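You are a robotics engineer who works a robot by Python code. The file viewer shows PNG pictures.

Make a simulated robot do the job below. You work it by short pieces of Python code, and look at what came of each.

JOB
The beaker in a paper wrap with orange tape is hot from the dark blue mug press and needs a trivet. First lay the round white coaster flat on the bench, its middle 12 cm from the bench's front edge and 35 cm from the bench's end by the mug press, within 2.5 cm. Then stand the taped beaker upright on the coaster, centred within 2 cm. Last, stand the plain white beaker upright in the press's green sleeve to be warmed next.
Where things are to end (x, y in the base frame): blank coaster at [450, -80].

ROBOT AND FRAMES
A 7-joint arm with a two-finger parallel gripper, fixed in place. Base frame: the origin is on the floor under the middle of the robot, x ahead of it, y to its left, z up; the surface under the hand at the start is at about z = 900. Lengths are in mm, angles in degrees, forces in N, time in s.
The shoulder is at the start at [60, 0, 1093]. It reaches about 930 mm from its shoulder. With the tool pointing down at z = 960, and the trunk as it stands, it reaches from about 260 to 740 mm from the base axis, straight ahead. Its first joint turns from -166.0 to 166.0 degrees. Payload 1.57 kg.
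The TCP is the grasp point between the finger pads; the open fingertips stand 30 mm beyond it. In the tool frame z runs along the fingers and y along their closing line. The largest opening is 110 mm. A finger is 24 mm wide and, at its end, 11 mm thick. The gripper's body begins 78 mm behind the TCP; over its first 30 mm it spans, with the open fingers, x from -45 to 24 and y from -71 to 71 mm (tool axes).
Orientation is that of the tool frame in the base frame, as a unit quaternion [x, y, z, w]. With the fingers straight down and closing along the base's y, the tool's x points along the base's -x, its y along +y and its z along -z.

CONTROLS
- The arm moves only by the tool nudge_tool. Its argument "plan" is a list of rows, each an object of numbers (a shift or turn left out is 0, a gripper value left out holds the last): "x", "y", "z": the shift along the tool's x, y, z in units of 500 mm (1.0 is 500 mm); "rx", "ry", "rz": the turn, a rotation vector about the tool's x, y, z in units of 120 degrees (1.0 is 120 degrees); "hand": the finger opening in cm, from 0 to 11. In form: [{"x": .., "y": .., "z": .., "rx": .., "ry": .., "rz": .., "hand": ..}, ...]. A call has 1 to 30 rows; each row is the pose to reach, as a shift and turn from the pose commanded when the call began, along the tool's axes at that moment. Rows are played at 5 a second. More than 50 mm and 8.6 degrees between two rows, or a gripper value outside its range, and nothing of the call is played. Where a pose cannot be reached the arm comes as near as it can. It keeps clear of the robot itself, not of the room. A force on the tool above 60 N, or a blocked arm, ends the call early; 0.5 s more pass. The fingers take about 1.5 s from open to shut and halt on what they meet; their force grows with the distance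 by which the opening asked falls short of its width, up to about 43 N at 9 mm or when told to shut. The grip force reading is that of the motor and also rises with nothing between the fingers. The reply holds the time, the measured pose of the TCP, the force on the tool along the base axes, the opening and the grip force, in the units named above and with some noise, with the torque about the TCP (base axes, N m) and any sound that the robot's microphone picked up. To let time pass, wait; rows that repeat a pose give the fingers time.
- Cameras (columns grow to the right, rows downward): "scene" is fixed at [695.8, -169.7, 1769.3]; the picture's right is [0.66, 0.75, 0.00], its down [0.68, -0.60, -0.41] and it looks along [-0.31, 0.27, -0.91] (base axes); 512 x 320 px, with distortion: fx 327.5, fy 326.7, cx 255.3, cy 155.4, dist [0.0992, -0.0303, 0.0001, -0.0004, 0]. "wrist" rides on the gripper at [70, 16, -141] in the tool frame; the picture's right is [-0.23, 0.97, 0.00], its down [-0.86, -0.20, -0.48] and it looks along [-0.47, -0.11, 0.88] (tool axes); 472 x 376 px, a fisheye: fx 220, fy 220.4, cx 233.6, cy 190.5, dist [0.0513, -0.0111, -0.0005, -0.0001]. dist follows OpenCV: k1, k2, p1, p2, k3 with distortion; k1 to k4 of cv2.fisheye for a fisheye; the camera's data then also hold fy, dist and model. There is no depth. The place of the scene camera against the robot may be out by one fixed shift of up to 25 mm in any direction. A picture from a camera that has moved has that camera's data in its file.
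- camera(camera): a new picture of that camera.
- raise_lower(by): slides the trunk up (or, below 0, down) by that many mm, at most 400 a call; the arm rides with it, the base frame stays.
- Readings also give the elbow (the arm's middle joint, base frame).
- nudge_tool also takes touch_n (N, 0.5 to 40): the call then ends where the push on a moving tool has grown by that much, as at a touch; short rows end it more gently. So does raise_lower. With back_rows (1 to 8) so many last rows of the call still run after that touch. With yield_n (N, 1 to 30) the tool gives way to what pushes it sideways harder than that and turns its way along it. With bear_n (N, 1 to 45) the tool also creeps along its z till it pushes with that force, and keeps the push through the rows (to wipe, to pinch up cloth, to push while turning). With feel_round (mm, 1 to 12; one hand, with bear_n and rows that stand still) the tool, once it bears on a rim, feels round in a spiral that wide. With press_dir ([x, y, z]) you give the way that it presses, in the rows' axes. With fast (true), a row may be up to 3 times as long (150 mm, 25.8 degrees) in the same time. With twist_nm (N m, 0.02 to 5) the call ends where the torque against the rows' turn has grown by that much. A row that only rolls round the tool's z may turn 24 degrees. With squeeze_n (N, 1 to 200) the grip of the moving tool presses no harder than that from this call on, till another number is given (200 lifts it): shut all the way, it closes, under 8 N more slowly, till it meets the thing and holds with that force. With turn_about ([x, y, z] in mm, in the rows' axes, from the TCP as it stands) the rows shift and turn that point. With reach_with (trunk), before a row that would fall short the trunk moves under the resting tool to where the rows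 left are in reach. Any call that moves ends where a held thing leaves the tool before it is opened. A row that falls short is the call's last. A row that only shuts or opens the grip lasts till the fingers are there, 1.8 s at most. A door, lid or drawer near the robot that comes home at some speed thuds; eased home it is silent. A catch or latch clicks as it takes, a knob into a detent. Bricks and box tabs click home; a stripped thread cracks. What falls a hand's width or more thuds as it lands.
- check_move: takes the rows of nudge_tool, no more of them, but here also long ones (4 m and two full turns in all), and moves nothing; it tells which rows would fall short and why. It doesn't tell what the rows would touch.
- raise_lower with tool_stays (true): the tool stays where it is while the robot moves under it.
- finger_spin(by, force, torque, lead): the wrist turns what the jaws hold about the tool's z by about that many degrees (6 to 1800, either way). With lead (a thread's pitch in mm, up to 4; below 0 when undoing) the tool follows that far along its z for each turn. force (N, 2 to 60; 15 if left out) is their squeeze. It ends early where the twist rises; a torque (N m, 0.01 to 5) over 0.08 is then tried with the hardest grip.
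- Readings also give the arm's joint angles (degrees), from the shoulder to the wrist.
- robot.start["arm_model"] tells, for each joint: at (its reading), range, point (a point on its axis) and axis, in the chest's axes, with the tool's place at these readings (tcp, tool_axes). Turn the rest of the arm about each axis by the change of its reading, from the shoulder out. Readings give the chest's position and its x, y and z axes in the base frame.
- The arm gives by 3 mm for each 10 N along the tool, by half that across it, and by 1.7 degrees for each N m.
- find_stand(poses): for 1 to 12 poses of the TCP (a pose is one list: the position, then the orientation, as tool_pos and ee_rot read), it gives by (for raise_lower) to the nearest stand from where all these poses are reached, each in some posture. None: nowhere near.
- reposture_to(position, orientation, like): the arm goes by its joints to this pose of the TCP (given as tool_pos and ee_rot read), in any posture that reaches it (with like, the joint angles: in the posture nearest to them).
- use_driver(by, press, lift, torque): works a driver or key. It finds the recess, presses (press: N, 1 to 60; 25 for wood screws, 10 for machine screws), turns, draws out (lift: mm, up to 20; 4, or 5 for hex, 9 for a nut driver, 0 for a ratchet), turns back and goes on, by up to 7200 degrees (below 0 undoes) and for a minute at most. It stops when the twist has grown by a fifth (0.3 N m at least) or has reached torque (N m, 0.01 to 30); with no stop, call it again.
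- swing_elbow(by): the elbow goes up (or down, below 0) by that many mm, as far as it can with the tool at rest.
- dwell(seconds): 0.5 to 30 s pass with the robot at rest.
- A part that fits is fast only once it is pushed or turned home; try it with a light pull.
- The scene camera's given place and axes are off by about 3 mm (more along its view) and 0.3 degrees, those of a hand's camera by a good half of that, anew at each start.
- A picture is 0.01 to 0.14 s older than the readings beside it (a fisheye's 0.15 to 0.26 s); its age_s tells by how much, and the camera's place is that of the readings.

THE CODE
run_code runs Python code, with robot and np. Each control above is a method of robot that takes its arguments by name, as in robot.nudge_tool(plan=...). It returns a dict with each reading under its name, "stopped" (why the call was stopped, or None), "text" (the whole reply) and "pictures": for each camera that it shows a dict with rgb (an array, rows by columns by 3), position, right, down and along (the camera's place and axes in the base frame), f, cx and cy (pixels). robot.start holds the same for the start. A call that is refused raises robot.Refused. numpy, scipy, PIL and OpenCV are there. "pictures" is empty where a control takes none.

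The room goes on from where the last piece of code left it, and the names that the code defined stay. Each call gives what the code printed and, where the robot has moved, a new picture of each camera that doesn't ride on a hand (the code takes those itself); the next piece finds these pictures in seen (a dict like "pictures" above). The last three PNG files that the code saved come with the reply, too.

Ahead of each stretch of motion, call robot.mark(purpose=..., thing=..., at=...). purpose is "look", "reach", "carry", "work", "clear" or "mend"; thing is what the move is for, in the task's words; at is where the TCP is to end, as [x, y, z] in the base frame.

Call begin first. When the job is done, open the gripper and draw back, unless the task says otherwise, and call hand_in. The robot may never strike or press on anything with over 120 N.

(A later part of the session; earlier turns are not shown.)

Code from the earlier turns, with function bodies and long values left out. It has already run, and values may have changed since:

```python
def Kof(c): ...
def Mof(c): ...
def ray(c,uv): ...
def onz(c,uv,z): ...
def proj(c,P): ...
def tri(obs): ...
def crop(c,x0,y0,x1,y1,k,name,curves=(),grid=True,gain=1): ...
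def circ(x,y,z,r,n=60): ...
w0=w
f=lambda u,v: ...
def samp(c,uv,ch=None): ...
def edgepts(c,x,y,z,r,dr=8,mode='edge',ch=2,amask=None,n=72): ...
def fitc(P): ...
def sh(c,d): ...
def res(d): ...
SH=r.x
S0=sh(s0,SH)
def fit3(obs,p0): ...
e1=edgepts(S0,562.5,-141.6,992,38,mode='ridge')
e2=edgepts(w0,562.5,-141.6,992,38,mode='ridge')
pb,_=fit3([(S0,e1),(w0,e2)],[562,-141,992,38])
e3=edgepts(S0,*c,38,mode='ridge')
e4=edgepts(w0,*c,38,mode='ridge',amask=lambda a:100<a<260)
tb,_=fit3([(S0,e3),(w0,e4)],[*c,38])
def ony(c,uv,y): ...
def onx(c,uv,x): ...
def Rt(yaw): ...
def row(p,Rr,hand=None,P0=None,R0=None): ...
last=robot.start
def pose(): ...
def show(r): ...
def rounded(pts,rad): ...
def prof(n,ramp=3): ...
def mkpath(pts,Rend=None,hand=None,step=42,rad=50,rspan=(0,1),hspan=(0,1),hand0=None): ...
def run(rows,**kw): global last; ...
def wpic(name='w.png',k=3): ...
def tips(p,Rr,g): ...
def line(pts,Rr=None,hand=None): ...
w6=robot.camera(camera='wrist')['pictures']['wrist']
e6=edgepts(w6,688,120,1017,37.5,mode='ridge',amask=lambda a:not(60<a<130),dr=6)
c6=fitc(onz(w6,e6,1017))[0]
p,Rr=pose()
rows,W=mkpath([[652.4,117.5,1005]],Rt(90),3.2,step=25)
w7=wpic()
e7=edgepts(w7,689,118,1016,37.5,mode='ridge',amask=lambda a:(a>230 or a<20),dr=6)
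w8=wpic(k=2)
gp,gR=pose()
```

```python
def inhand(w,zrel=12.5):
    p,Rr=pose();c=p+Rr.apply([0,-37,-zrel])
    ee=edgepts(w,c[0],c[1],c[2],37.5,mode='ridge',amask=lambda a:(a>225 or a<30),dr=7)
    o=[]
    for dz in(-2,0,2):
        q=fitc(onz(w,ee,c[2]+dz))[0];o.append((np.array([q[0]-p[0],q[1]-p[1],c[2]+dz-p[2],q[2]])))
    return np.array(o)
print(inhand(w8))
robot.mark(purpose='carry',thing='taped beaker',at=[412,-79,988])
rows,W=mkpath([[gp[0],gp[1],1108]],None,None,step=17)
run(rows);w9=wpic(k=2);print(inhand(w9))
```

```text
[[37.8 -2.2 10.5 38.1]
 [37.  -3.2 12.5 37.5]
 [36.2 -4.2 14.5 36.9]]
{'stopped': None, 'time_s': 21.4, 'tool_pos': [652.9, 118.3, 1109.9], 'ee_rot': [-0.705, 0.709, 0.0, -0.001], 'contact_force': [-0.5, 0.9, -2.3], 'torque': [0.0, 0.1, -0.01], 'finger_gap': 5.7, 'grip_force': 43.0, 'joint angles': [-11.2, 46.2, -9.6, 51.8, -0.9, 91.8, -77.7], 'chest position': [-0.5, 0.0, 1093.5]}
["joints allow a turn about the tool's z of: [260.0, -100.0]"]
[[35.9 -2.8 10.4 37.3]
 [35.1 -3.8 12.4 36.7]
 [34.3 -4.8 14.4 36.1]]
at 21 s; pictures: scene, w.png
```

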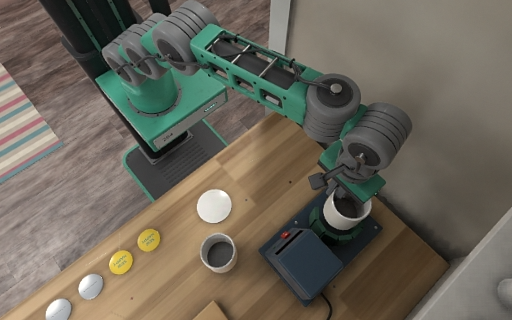

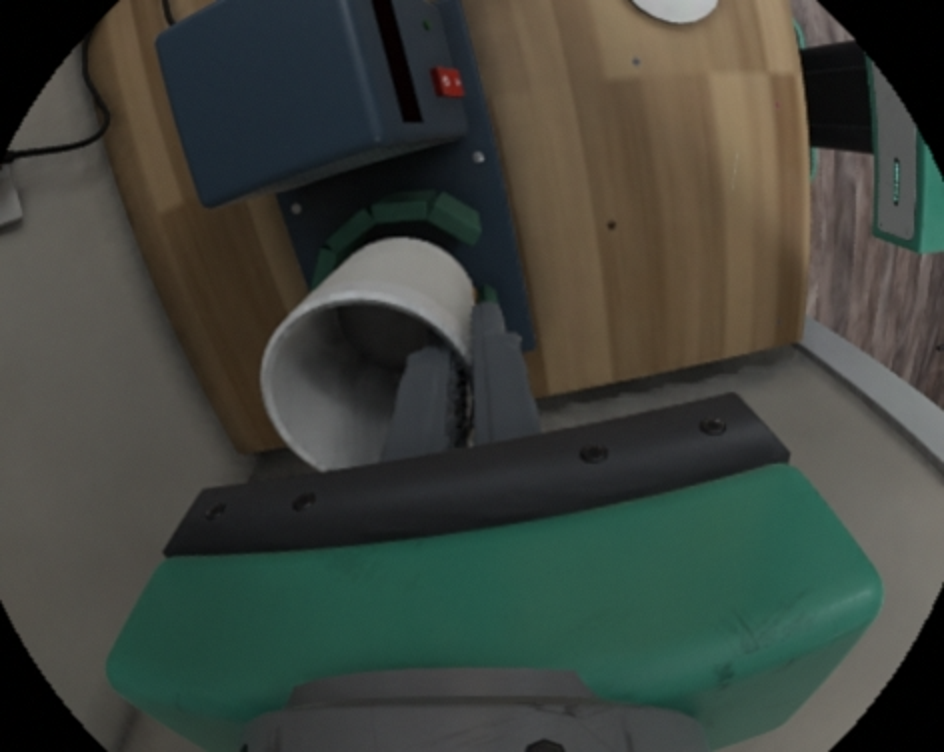

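```python
print('box corner',tri([(w7,f(442,183)),(w6,f(535,205))]))
rows,W=mkpath([[510,108,1108],[412.5,-77.5,1052],[412.5,-77.5,997]],Rt(90),None,step=36,rad=[70,45])
print(W)
run(rows);w10=wpic();print(inhand(w10))
```

```text
box corner (array([ 673.7,   30.5, 1046.9]), [0.788114034899833, 0.7881140348998918])
[[ 644.8  117.7 1109.8]
 [ 625.   116.3 1109.5]
 [ 593.7  114.  1109.1]
 [ 559.   110.1 1108.2]
 [ 526.5   98.3 1104.9]
 [ 499.4   77.5 1098.7]
 [ 479.6   50.1 1090.5]
 [ 463.9   20.2 1081.5]
 [ 448.2   -9.6 1072.5]
 [ 432.5  -39.5 1063.5]
 [ 418.6  -65.9 1046.3]
 [ 413.   -76.6 1020.2]
 [ 412.5  -77.5 1002.8]
 [ 412.5  -77.5  997. ]]
{'stopped': None, 'time_s': 24.5, 'tool_pos': [413.5, -78.0, 995.4], 'ee_rot': [0.709, -0.705, 0.002, -0.001], 'contact_force': [0.6, -0.7, -2.9], 'torque': [0.01, 0.1, -0.03], 'finger_gap': 5.7, 'grip_force': 42.9, 'joint angles': [12.4, -5.4, 7.3, 120.0, 0.0, 57.8, -102.7], 'chest position': [-0.4, -0.1, 1093.5]}
["joints allow a turn about the tool's z of: [270.0, -70.0]"]
[[37.3 -0.9 10.7 38.1]
 [36.5 -1.9 12.7 37.5]
 [35.6 -3.  14.7 36.9]]
at 24 s; pictures: scene, w.png
```

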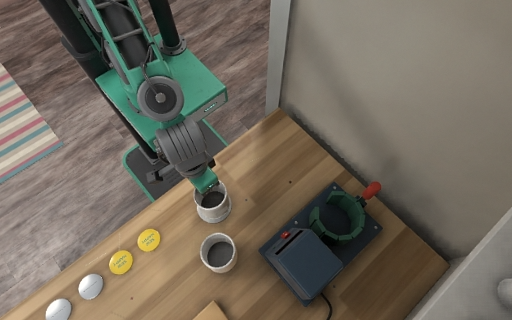

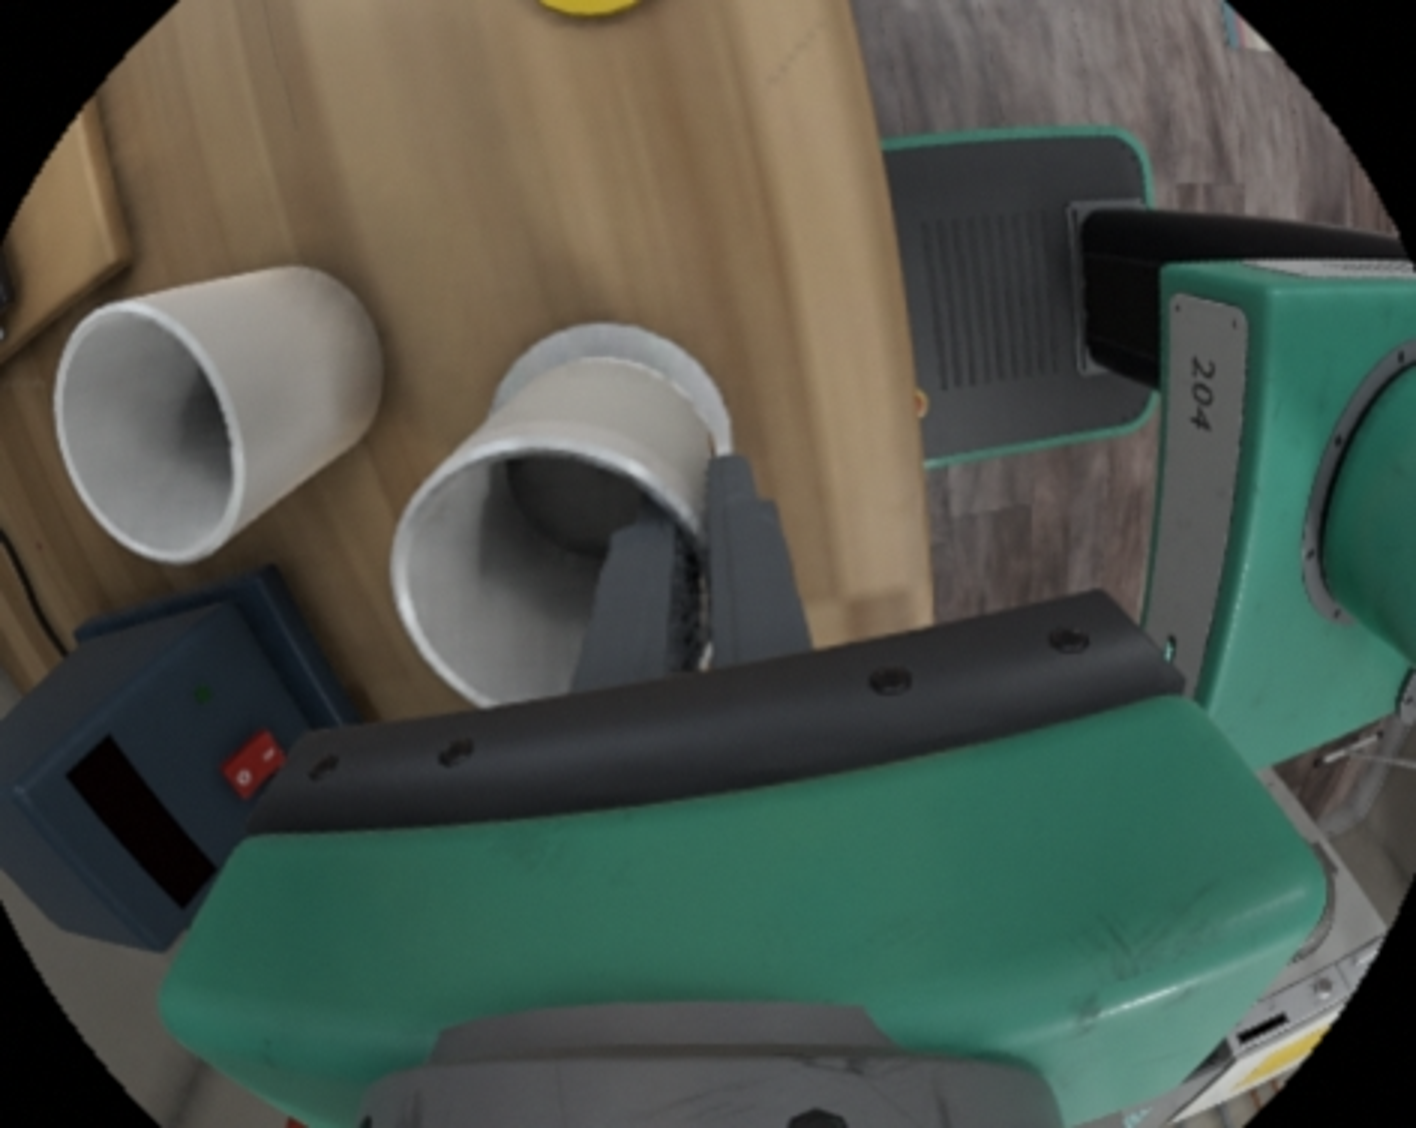

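```python
ec=edgepts(w10,449,-80,904,46.5,amask=lambda a:(190<a<340),dr=5)
cc=fitc(onz(w10,ec,904));print('coaster',cc)
p,Rr=pose()
d=cc[0][:2]-(p[:2]+[36.5,-1.9]);print(d)
if np.linalg.norm(d)<6:
    run(line([[p[0]+d[0]*.6,p[1]+d[1]*.6,z] for z in(992,990,988.5,987.3,986.1,985,984,983,982,981,980)],None),touch_n=4)
```

```text
coaster (array([450.3, -82.4,  45.9]), np.float64(0.15127353651213582))
[ 0.3 -2.5]
{'stopped': "stopped in row 7: the force on the tool changed by as much as was asked; the commanded pose now lies on the row's line, as far along as the tool got", 'time_s': 26.4, 'tool_pos': [414.1, -79.3, 988.0], 'ee_rot': [0.709, -0.705, 0.002, -0.001], 'contact_force': [-0.4, 0.1, -2.6], 'torque': [0.01, 0.08, 0.03], 'finger_gap': 5.7, 'grip_force': 42.9, 'joint angles': [12.6, -5.0, 7.9, 120.3, 0.0, 56.6, -103.0], 'chest position': [-0.6, -0.1, 1093.5]}
["joints allow a turn about the tool's z of: [270.0, -70.0]", "stopped in row 7: the force on the tool changed by as much as was asked; the commanded pose now lies on the row's line, as far along as the tool got"]
at 26 s; pictures: scene
```

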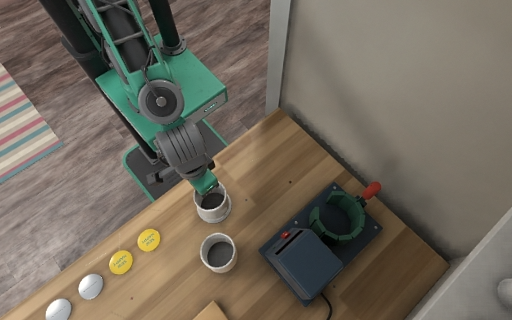

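```python
robot.mark(purpose='clear',thing='taped beaker',at=[414,-79,987])
run([dict(z=.7/500),dict(z=.7/500,hand=3.2)]);w11=wpic(k=2)
ep=edgepts(w11,562,-143,995,37.5,mode='ridge',dr=7)
for z in(993,995,997): print(z,fitc(onz(w11,ep,z)))
print(fit3([(S0,e1),(w0,e2),(w11,ep)],pb))
print(inhand(w11))
crop(w11,10,75,140,200,8,'a.png',curves=[circ(*fitc(onz(w11,ep,995))[0][:2],995,37.5),circ(*fitc(onz(w11,ep,995))[0][:2],900,39.5)])
crop(sh(seen['scene'],SH),290,160,400,270,9,'b.png',gain=1.6)
```

```text
{'stopped': None, 'time_s': 27.2, 'tool_pos': [413.3, -79.3, 986.4], 'ee_rot': [0.709, -0.705, 0.002, -0.001], 'contact_force': [0.4, 0.7, -0.2], 'torque': [0.02, 0.0, 0.02], 'finger_gap': 32.0, 'grip_force': 0.1, 'joint angles': [12.6, -4.8, 8.0, 120.2, 0.0, 56.4, -103.0], 'chest position': [-0.7, -0.1, 1093.5]}
["joints allow a turn about the tool's z of: [270.0, -70.0]"]
993 (array([ 563.3, -147.9,   37.6]), np.float64(0.3250741698392403))
995 (array([ 560.9, -147.9,   37. ]), np.float64(0.3199691219871852))
997 (array([ 558.4, -148. ,   36.4]), np.float64(0.3148704287240598))
(array([ 562. , -143.5,  993.9,   37.6]), np.float64(0.8638877538134899))
[[37.8 -1.7 10.7 38.2]
 [37.  -2.7 12.7 37.6]
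 [36.2 -3.8 14.7 37. ]]
at 27 s; pictures: scene, w.png, a.png, b.png
```

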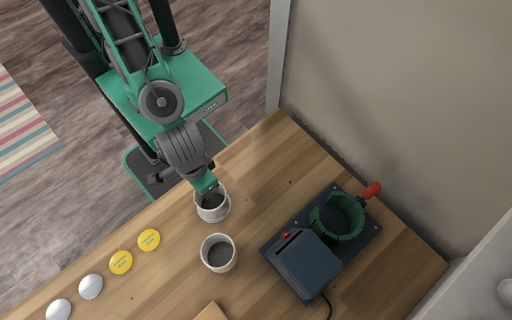

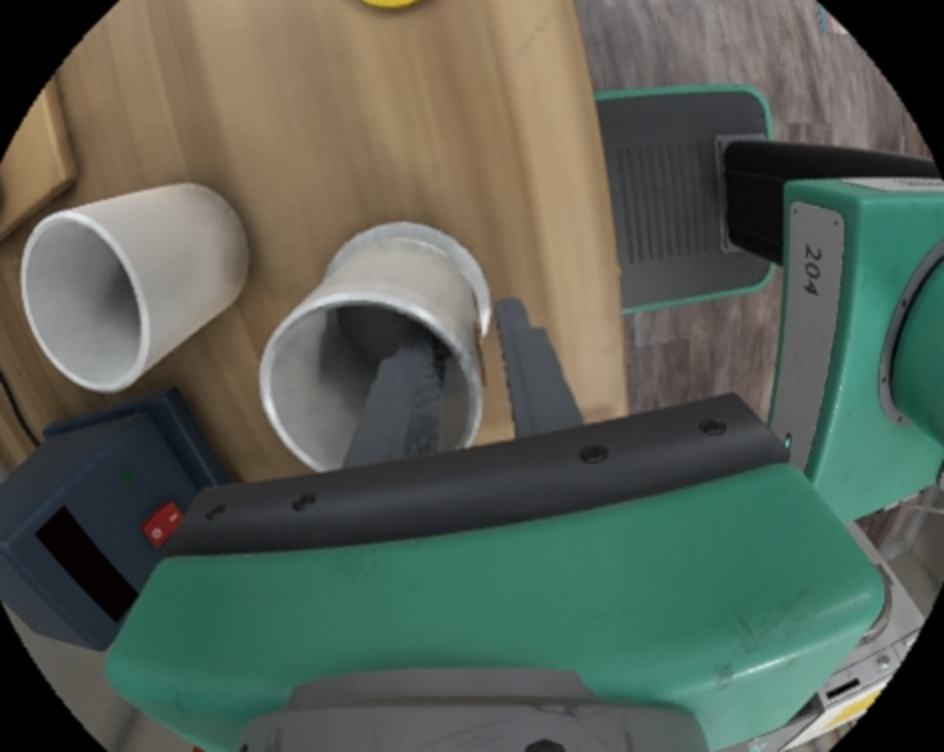

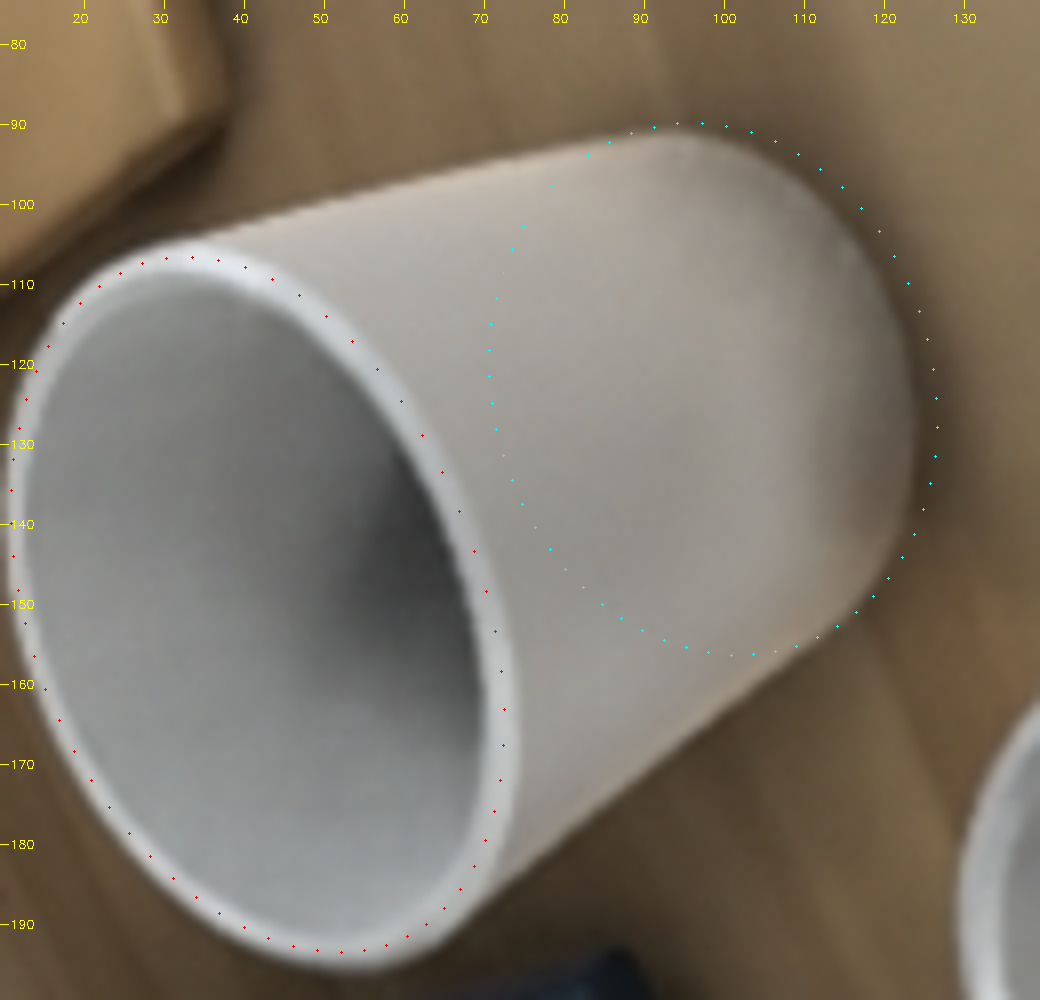

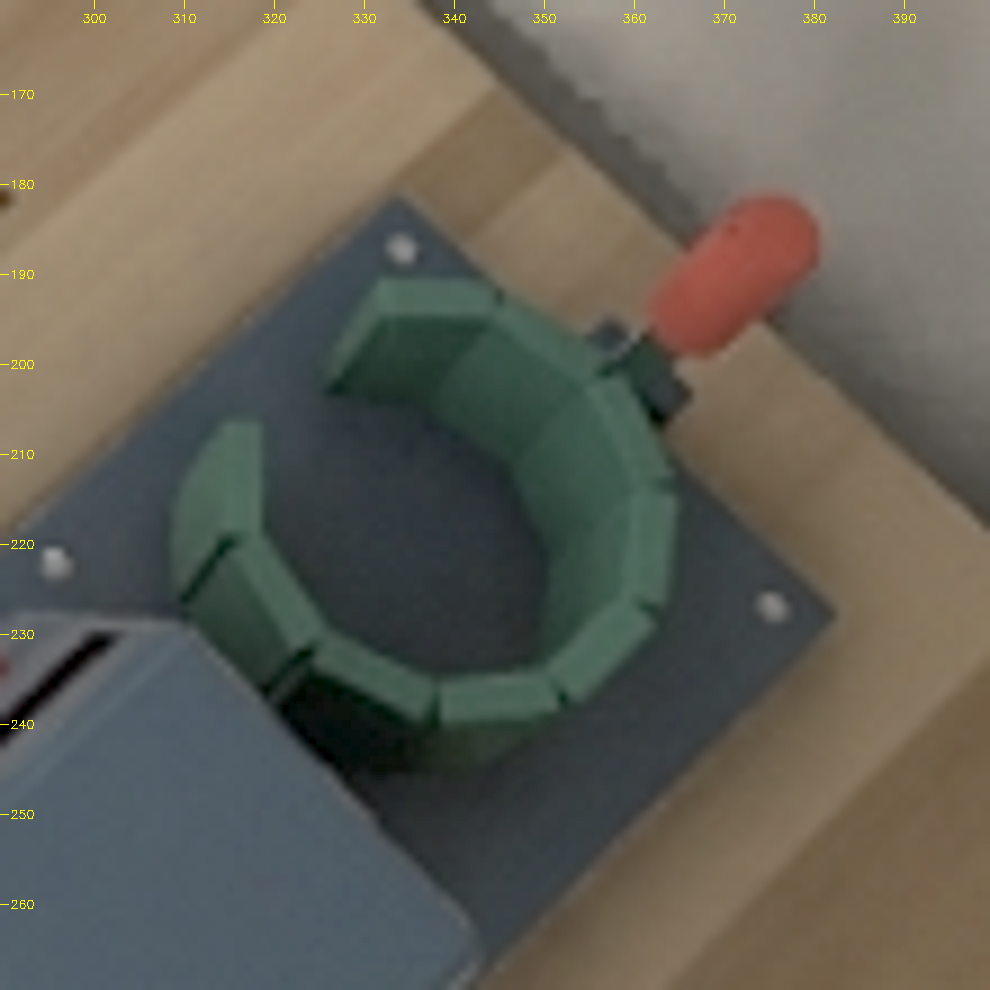

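```python
p,Rr=pose()
rows,W=mkpath([[p[0],p[1],1062],[526,-144.5,1062],[526,-144.5,982.5]],Rt(90),3.2,step=28,rad=34)
print(W)
robot.mark(purpose='reach',thing='plain white beaker',at=[526,-144.5,982.5])
run(rows);w12=wpic(k=2);print(inhand(w12))
```

```text
[[ 413.3  -79.3  992.3]
 [ 413.3  -79.3 1006.8]
 [ 413.3  -79.3 1029.7]
 [ 420.4  -83.4 1053.2]
 [ 440.5  -95.  1061.9]
 [ 462.5 -107.8 1062. ]
 [ 484.6 -120.5 1062. ]
 [ 506.5 -133.2 1060.8]
 [ 523.2 -142.9 1045.7]
 [ 526.  -144.5 1020.7]
 [ 526.  -144.5  999.5]
 [ 526.  -144.5  986.7]
 [ 526.  -144.5  982.5]]
{'stopped': None, 'time_s': 30.1, 'tool_pos': [527.1, -144.1, 982.3], 'ee_rot': [-0.705, 0.709, 0.001, 0.0], 'contact_force': [-0.4, 0.7, 0.2], 'torque': [0.0, 0.0, 0.0], 'finger_gap': 32.0, 'grip_force': 0.0, 'joint angles': [17.3, 17.6, 6.7, 94.2, -0.1, 61.6, -107.0], 'chest position': [-0.7, 0.0, 1093.5]}
["joints allow a turn about the tool's z of: [280.0, -60.0]"]
[[36.1 -5.3 10.4 36.9]
 [35.3 -6.3 12.4 36.3]
 [34.5 -7.3 14.4 35.7]]
at 30 s; pictures: scene, w.png
```

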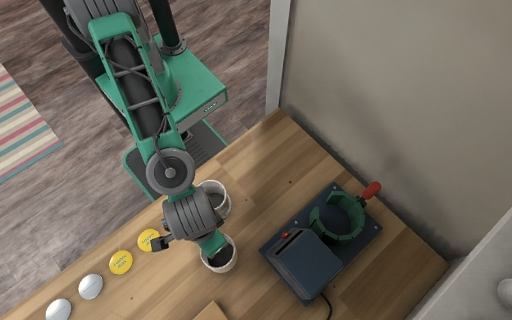

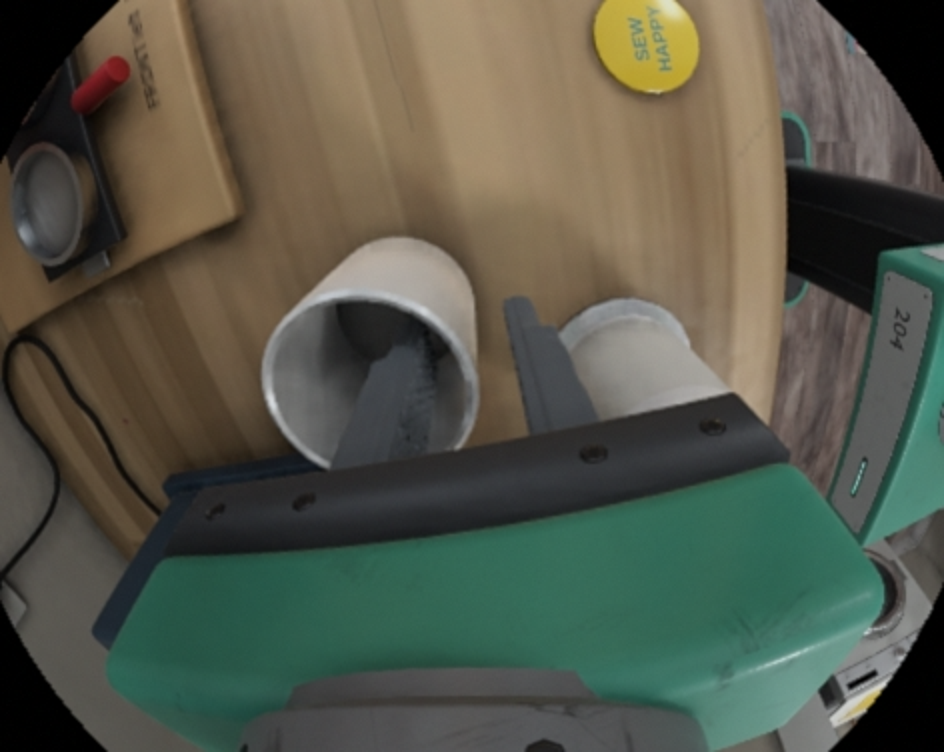

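```python
run([dict(hand=0)],squeeze_n=40);w13=wpic(k=2);print(inhand(w13))
# sleeve inner corners
print('w6',fitc(onz(w6,[(236.5,131),(210.5,116.5),(180,118.5),(157.5,136),(152,162),(159,185),(233.5,197.5),(245,176)],1005)), c6)
print('w7',fitc(onz(w7,[f(716,457),f(602,397),f(476,404),f(393,472),f(380,575),f(413,668),f(752,620)],1005)),fitc(onz(w7,e7,1016.5)))
print('scene',fitc(onz(S0,[(318.5,206.5),(318.5,219.5),(325,230.5),(338,235),(350.5,234),(359,226),(360,213.5),(355,201.5),(344,194.5),(332.5,194)],1006)),tb)
```

```text
{'stopped': None, 'time_s': 31.7, 'tool_pos': [527.3, -144.1, 982.4], 'ee_rot': [-0.706, 0.708, 0.0, 0.0], 'contact_force': [0.3, 0.4, 0.7], 'torque': [-0.04, -0.05, 0.02], 'finger_gap': 5.9, 'grip_force': 42.9, 'joint angles': [17.3, 17.5, 6.7, 94.2, -0.1, 61.6, -107.1], 'chest position': [-0.6, -0.1, 1093.5]}
['mean force: [0.37, -0.21, 0.1]', "joints allow a turn about the tool's z of: [280.0, -60.0]"]
[[36.3 -2.8 10.5 37.6]
 [35.5 -3.8 12.5 37. ]
 [34.7 -4.9 14.5 36.4]]
w6 (array([689.7, 120.8,  50.6]), np.float64(0.340702001373014)) [688.6 116.8  37.3]
w7 (array([693. , 121.7,  50.3]), np.float64(0.7248621125642956)) (array([691.7, 118.9,  37.5]), np.float64(0.22355601222182742))
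scene (array([688.6, 122.2,  50. ]), np.float64(0.5689085120838016)) [ 688.3  120.9 1017.1   37.5]
at 32 s; pictures: scene, w.png
```

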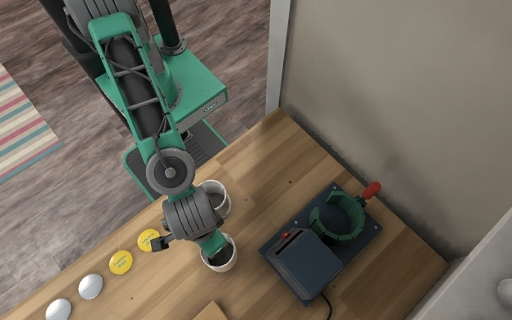

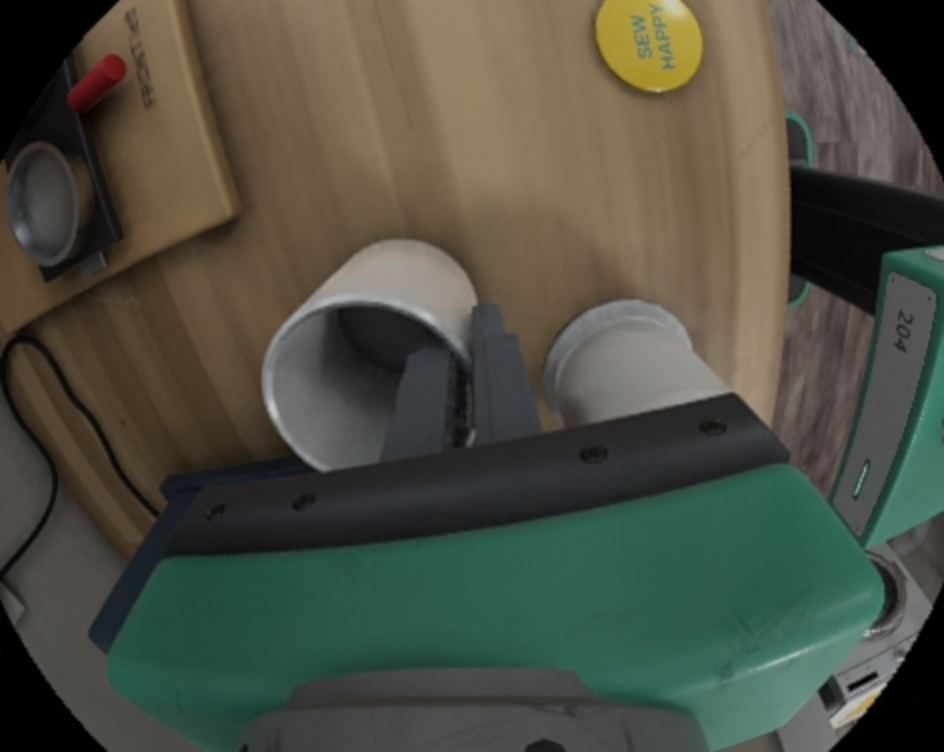

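```python
p,Rr=pose()
rows,W=mkpath([[p[0],p[1],1085],[560,95,1112],[653.5,120.5,1104]],Rt(90),None,step=36,rad=[60,65])
print(W);print(robot.check_move(plan=rows)['text'])
robot.mark(purpose='carry',thing='plain white beaker',at=[654,120,1004])
run(rows);w14=wpic();print(inhand(w14))
```

```text
[[ 527.3 -144.1  990.2]
 [ 527.3 -144.1 1009.2]
 [ 527.4 -143.1 1039.3]
 [ 529.1 -130.8 1069.9]
 [ 532.9 -103.4 1087.8]
 [ 537.3  -70.7 1093.3]
 [ 541.8  -37.7 1097. ]
 [ 546.4   -4.8 1100.7]
 [ 550.9   28.2 1104.5]
 [ 559.1   60.3 1107.6]
 [ 577.8   87.8 1108.9]
 [ 605.6  106.1 1107.9]
 [ 632.   114.6 1105.8]
 [ 648.1  119.  1104.5]
 [ 653.5  120.5 1104. ]]
every row is in reach
{'stopped': None, 'time_s': 35.2, 'tool_pos': [652.0, 119.3, 1104.9], 'ee_rot': [-0.706, 0.708, 0.001, -0.001], 'contact_force': [0.4, 0.2, -2.5], 'torque': [0.02, 0.12, 0.01], 'finger_gap': 5.9, 'grip_force': 43.0, 'joint angles': [-11.3, 43.8, -5.2, 50.6, -0.5, 91.0, -77.9], 'chest position': [-0.5, 0.0, 1093.5]}
["joints allow a turn about the tool's z of: [260.0, -100.0]"]
[[37.8 -1.9 10.4 37.4]
 [37.  -3.  12.4 36.9]
 [36.2 -4.  14.4 36.3]]
at 35 s; pictures: scene, w.png
```

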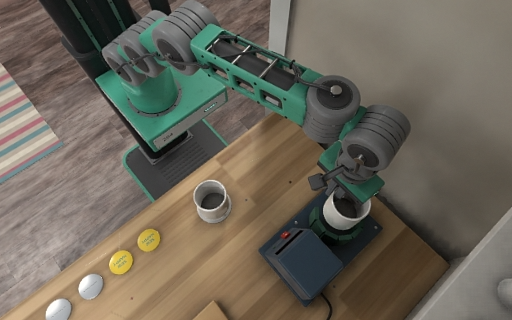

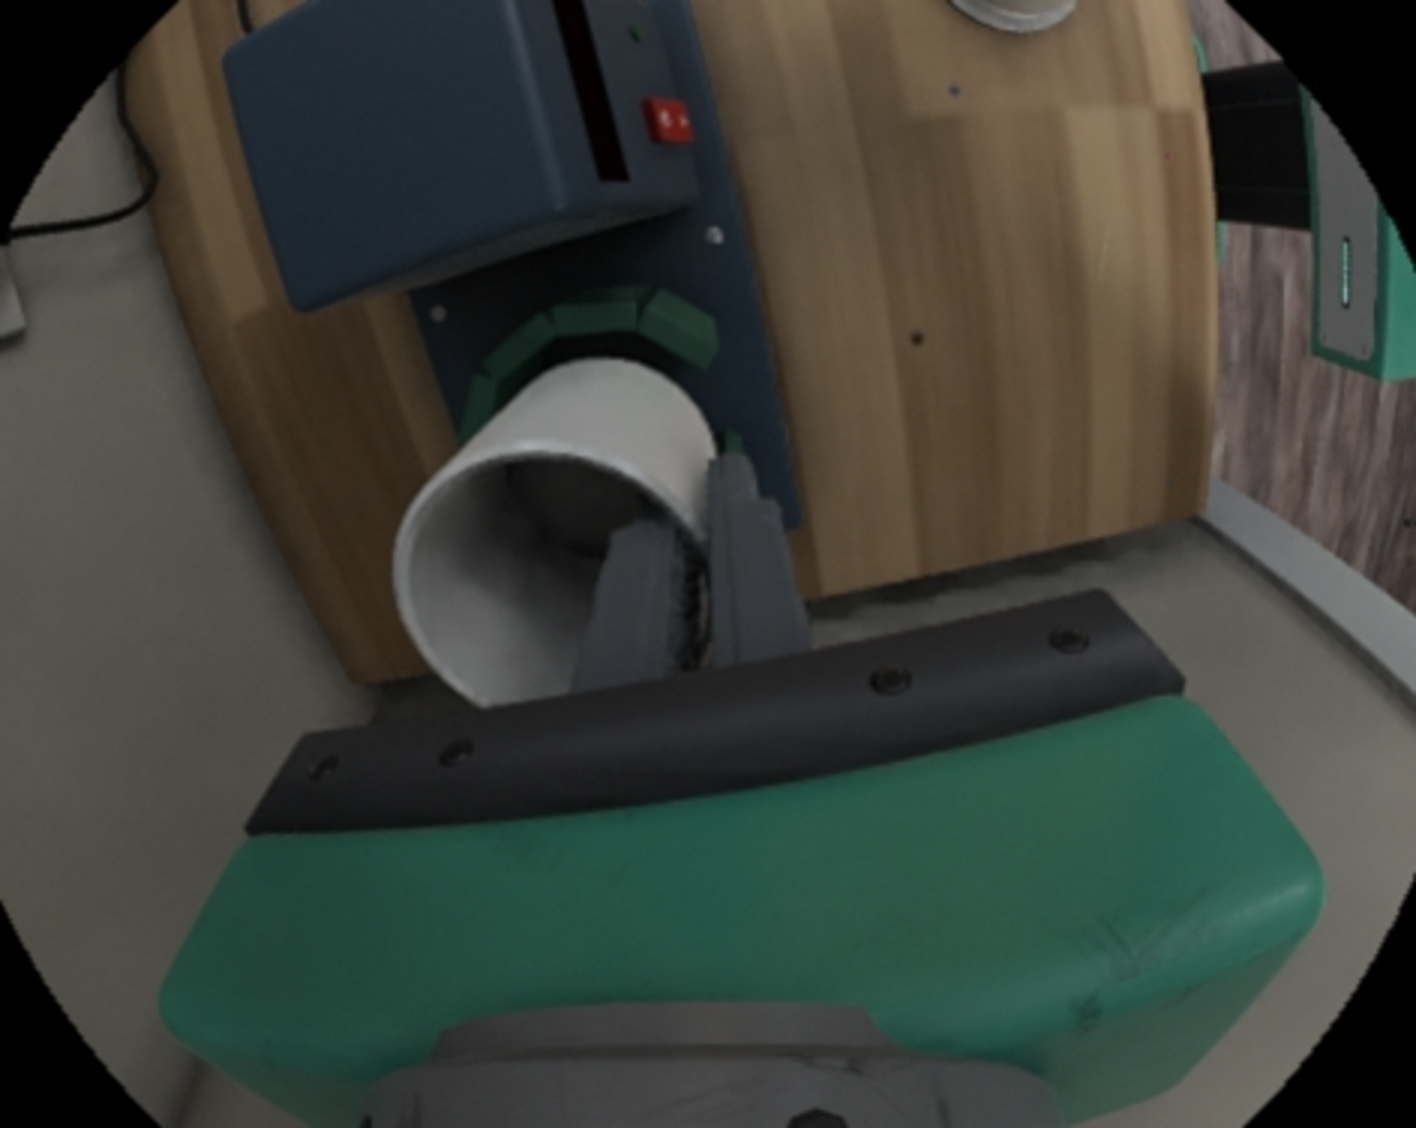

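```python
rows,W=mkpath([[653.3,120.3,1085],[653.3,120.3,1012]],Rt(90),None,step=15,rad=10)
run(rows)
F=np.array(last['contact_force'])
if last['stopped'] is None and np.linalg.norm(F-[0,0,-2.6])<3:
    p,Rr=pose()
    run(line([[p[0],p[1],z] for z in(1008.5,1006.5,1005,1004,1003,1002,1001,1000,999,998)]),touch_n=4)
w15=wpic(k=2)
```

```text
{'stopped': None, 'time_s': 37.5, 'tool_pos': [653.7, 121.1, 1011.6], 'ee_rot': [0.709, -0.706, 0.001, -0.002], 'contact_force': [0.2, -0.4, -3.0], 'torque': [0.0, 0.1, -0.02], 'finger_gap': 5.9, 'grip_force': 43.4, 'joint angles': [-11.5, 41.1, 1.2, 60.6, -0.1, 76.8, -78.8], 'chest position': [-0.6, 0.0, 1093.5]}
["joints allow a turn about the tool's z of: [250.0, -90.0]"]
{'stopped': "stopped in row 7: the force on the tool changed by as much as was asked; the commanded pose now lies on the row's line, as far along as the tool got", 'time_s': 39.3, 'tool_pos': [653.2, 121.7, 1004.9], 'ee_rot': [0.709, -0.706, 0.002, -0.002], 'contact_force': [0.3, 0.2, -1.4], 'torque': [-0.01, 0.07, 0.02], 'finger_gap': 5.9, 'grip_force': 43.0, 'joint angles': [-11.6, 41.1, 1.7, 61.1, 0.1, 75.9, -78.8], 'chest position': [-0.5, 0.0, 1093.5]}
["joints allow a turn about the tool's z of: [250.0, -90.0]", "stopped in row 7: the force on the tool changed by as much as was asked; the commanded pose now lies on the row's line, as far along as the tool got"]
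at 39 s; pictures: scene, w.png
```

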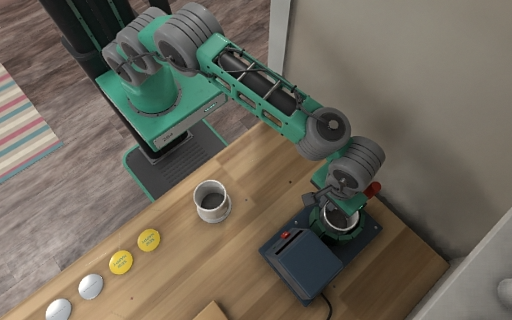

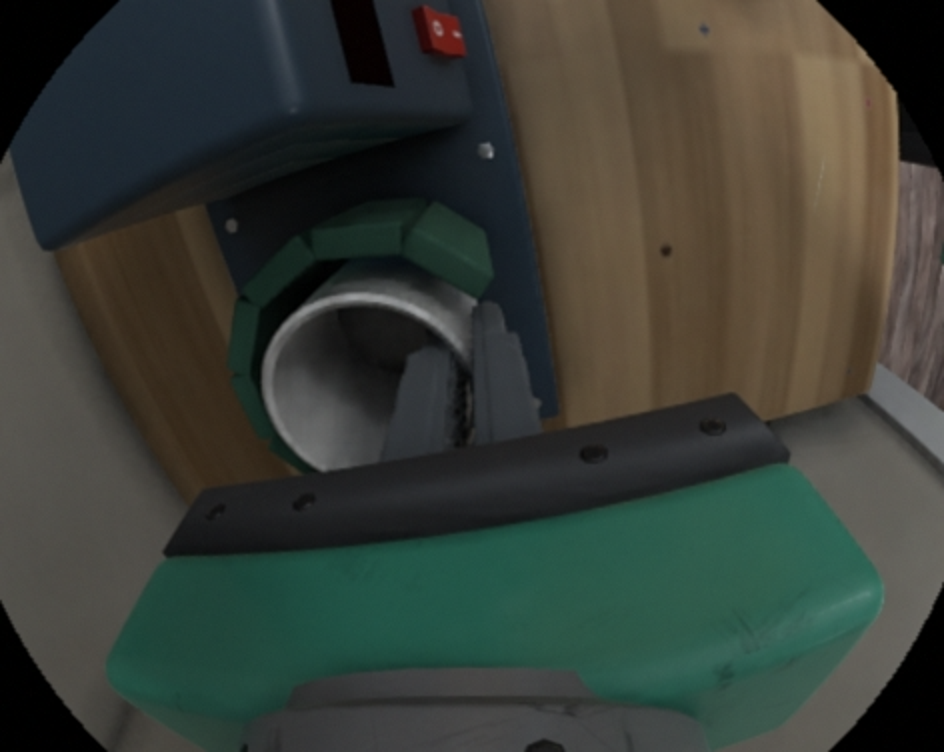

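```python
robot.mark(purpose='clear',thing='plain white beaker',at=[550,95,1150])
run([dict(z=.5/500),dict(z=.5/500,hand=3.2)])
if last['finger_gap']>28:
    p,Rr=pose()
    rows,W=mkpath([[p[0],p[1],1100],[550,95,1150]],Rt(90),None,step=30,rad=40)
    for r_,q in zip(rows,W): r_['hand']=11.0 if q[2]>1075 else 3.2
    run(rows)
w16=wpic()
```

```text
{'stopped': None, 'time_s': 40.1, 'tool_pos': [654.1, 121.3, 1003.9], 'ee_rot': [0.709, -0.705, 0.002, -0.002], 'contact_force': [-0.3, -0.6, -0.6], 'torque': [0.01, 0.01, -0.01], 'finger_gap': 32.1, 'grip_force': 0.1, 'joint angles': [-11.6, 41.2, 1.7, 61.0, 0.1, 75.8, -78.8], 'chest position': [-0.7, 0.0, 1093.5]}
["joints allow a turn about the tool's z of: [250.0, -90.0]"]
{'stopped': None, 'time_s': 42.6, 'tool_pos': [551.5, 94.7, 1149.6], 'ee_rot': [-0.707, 0.708, 0.002, -0.001], 'contact_force': [-0.6, 0.0, -0.4], 'torque': [0.05, -0.03, 0.01], 'finger_gap': 110.1, 'grip_force': 0.1, 'joint angles': [-10.4, 17.3, 0.2, 76.1, -3.3, 86.5, -76.3], 'chest position': [-0.6, -0.1, 1093.5]}
["joints allow a turn about the tool's z of: [250.0, -150.0]"]
at 43 s; pictures: scene, w.png
```

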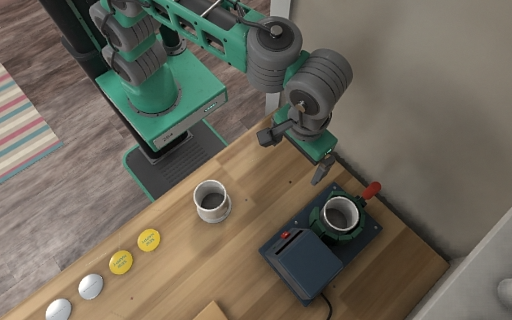

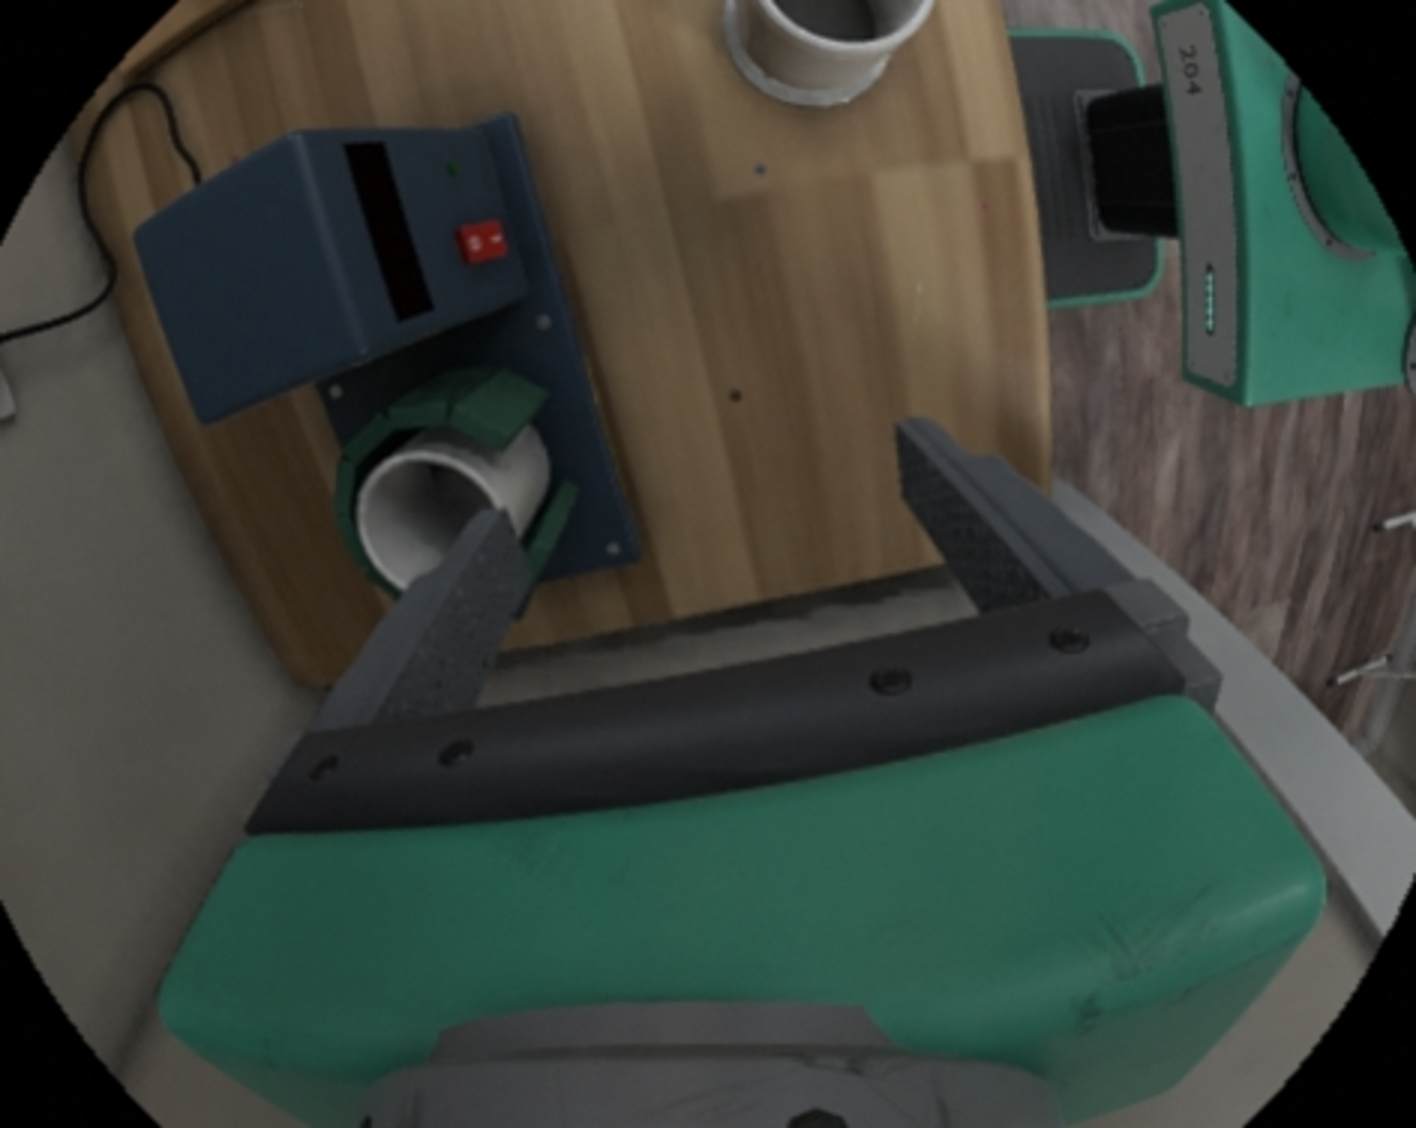

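```python
S=sh(seen['scene'],SH)
a=fitc(onz(S,edgepts(S,450,-79,999,37.5,mode='ridge',dr=6),999));print('taped',a)
b=fitc(onz(S,edgepts(S,688,122,1017,37.5,mode='ridge',dr=6),1017));print('plain',b)
print('coaster',fitc(onz(w16,edgepts(w16,450,-81,903,46.5,amask=lambda a:20<a<130,dr=4),903)))
crop(S,180,160,400,290,6,'a.png',curves=[circ(450,-80,904,46.5),circ(*a[0][:2],999,37.5),circ(*b[0][:2],1017,37.5)])
```

```text
taped (array([449.2, -75.2,  37.7]), np.float64(0.2110896741303101))
plain (array([688.7, 122.9,  37.5]), np.float64(0.09785045385868685))
coaster (array([449.6, -81.3,  46.5]), np.float64(0.21171565226894273))
at 43 s; pictures: a.png
```

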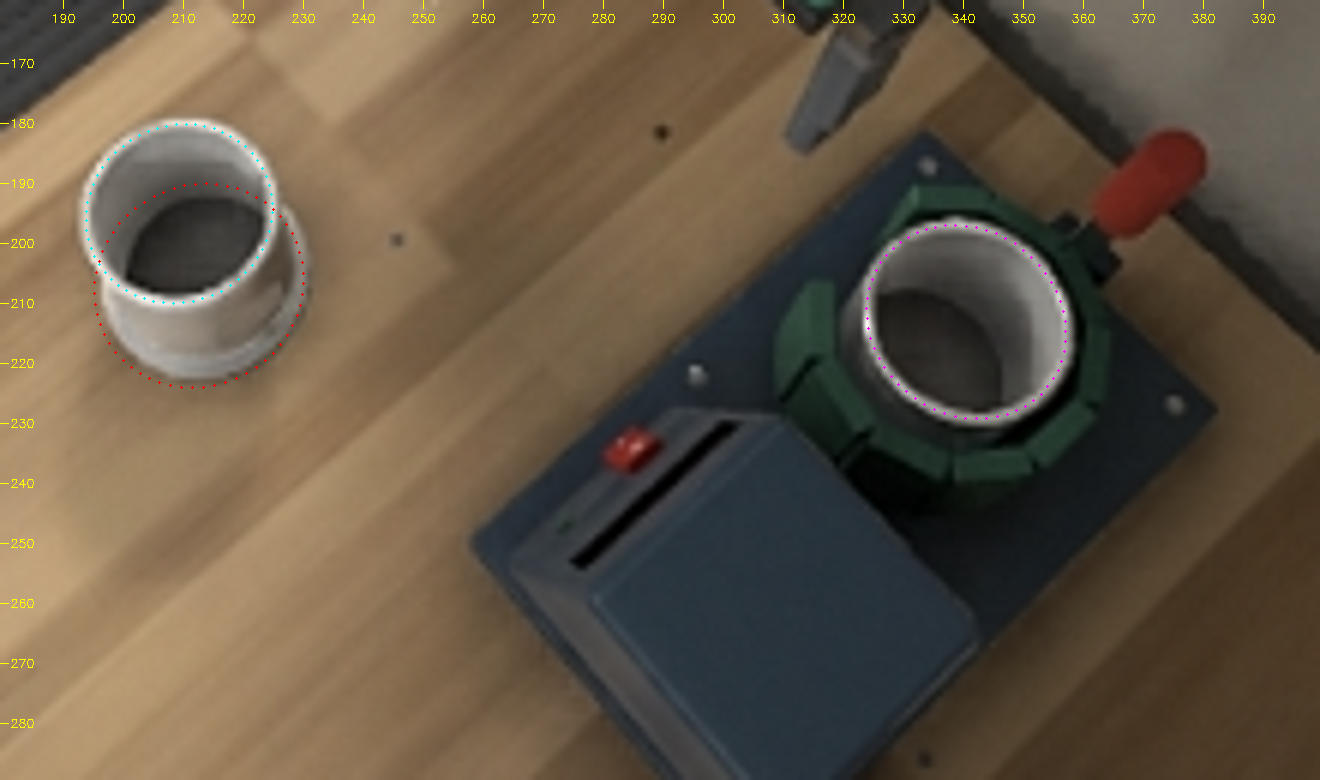

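Request:
hand_in()

```text
Handed in.
```

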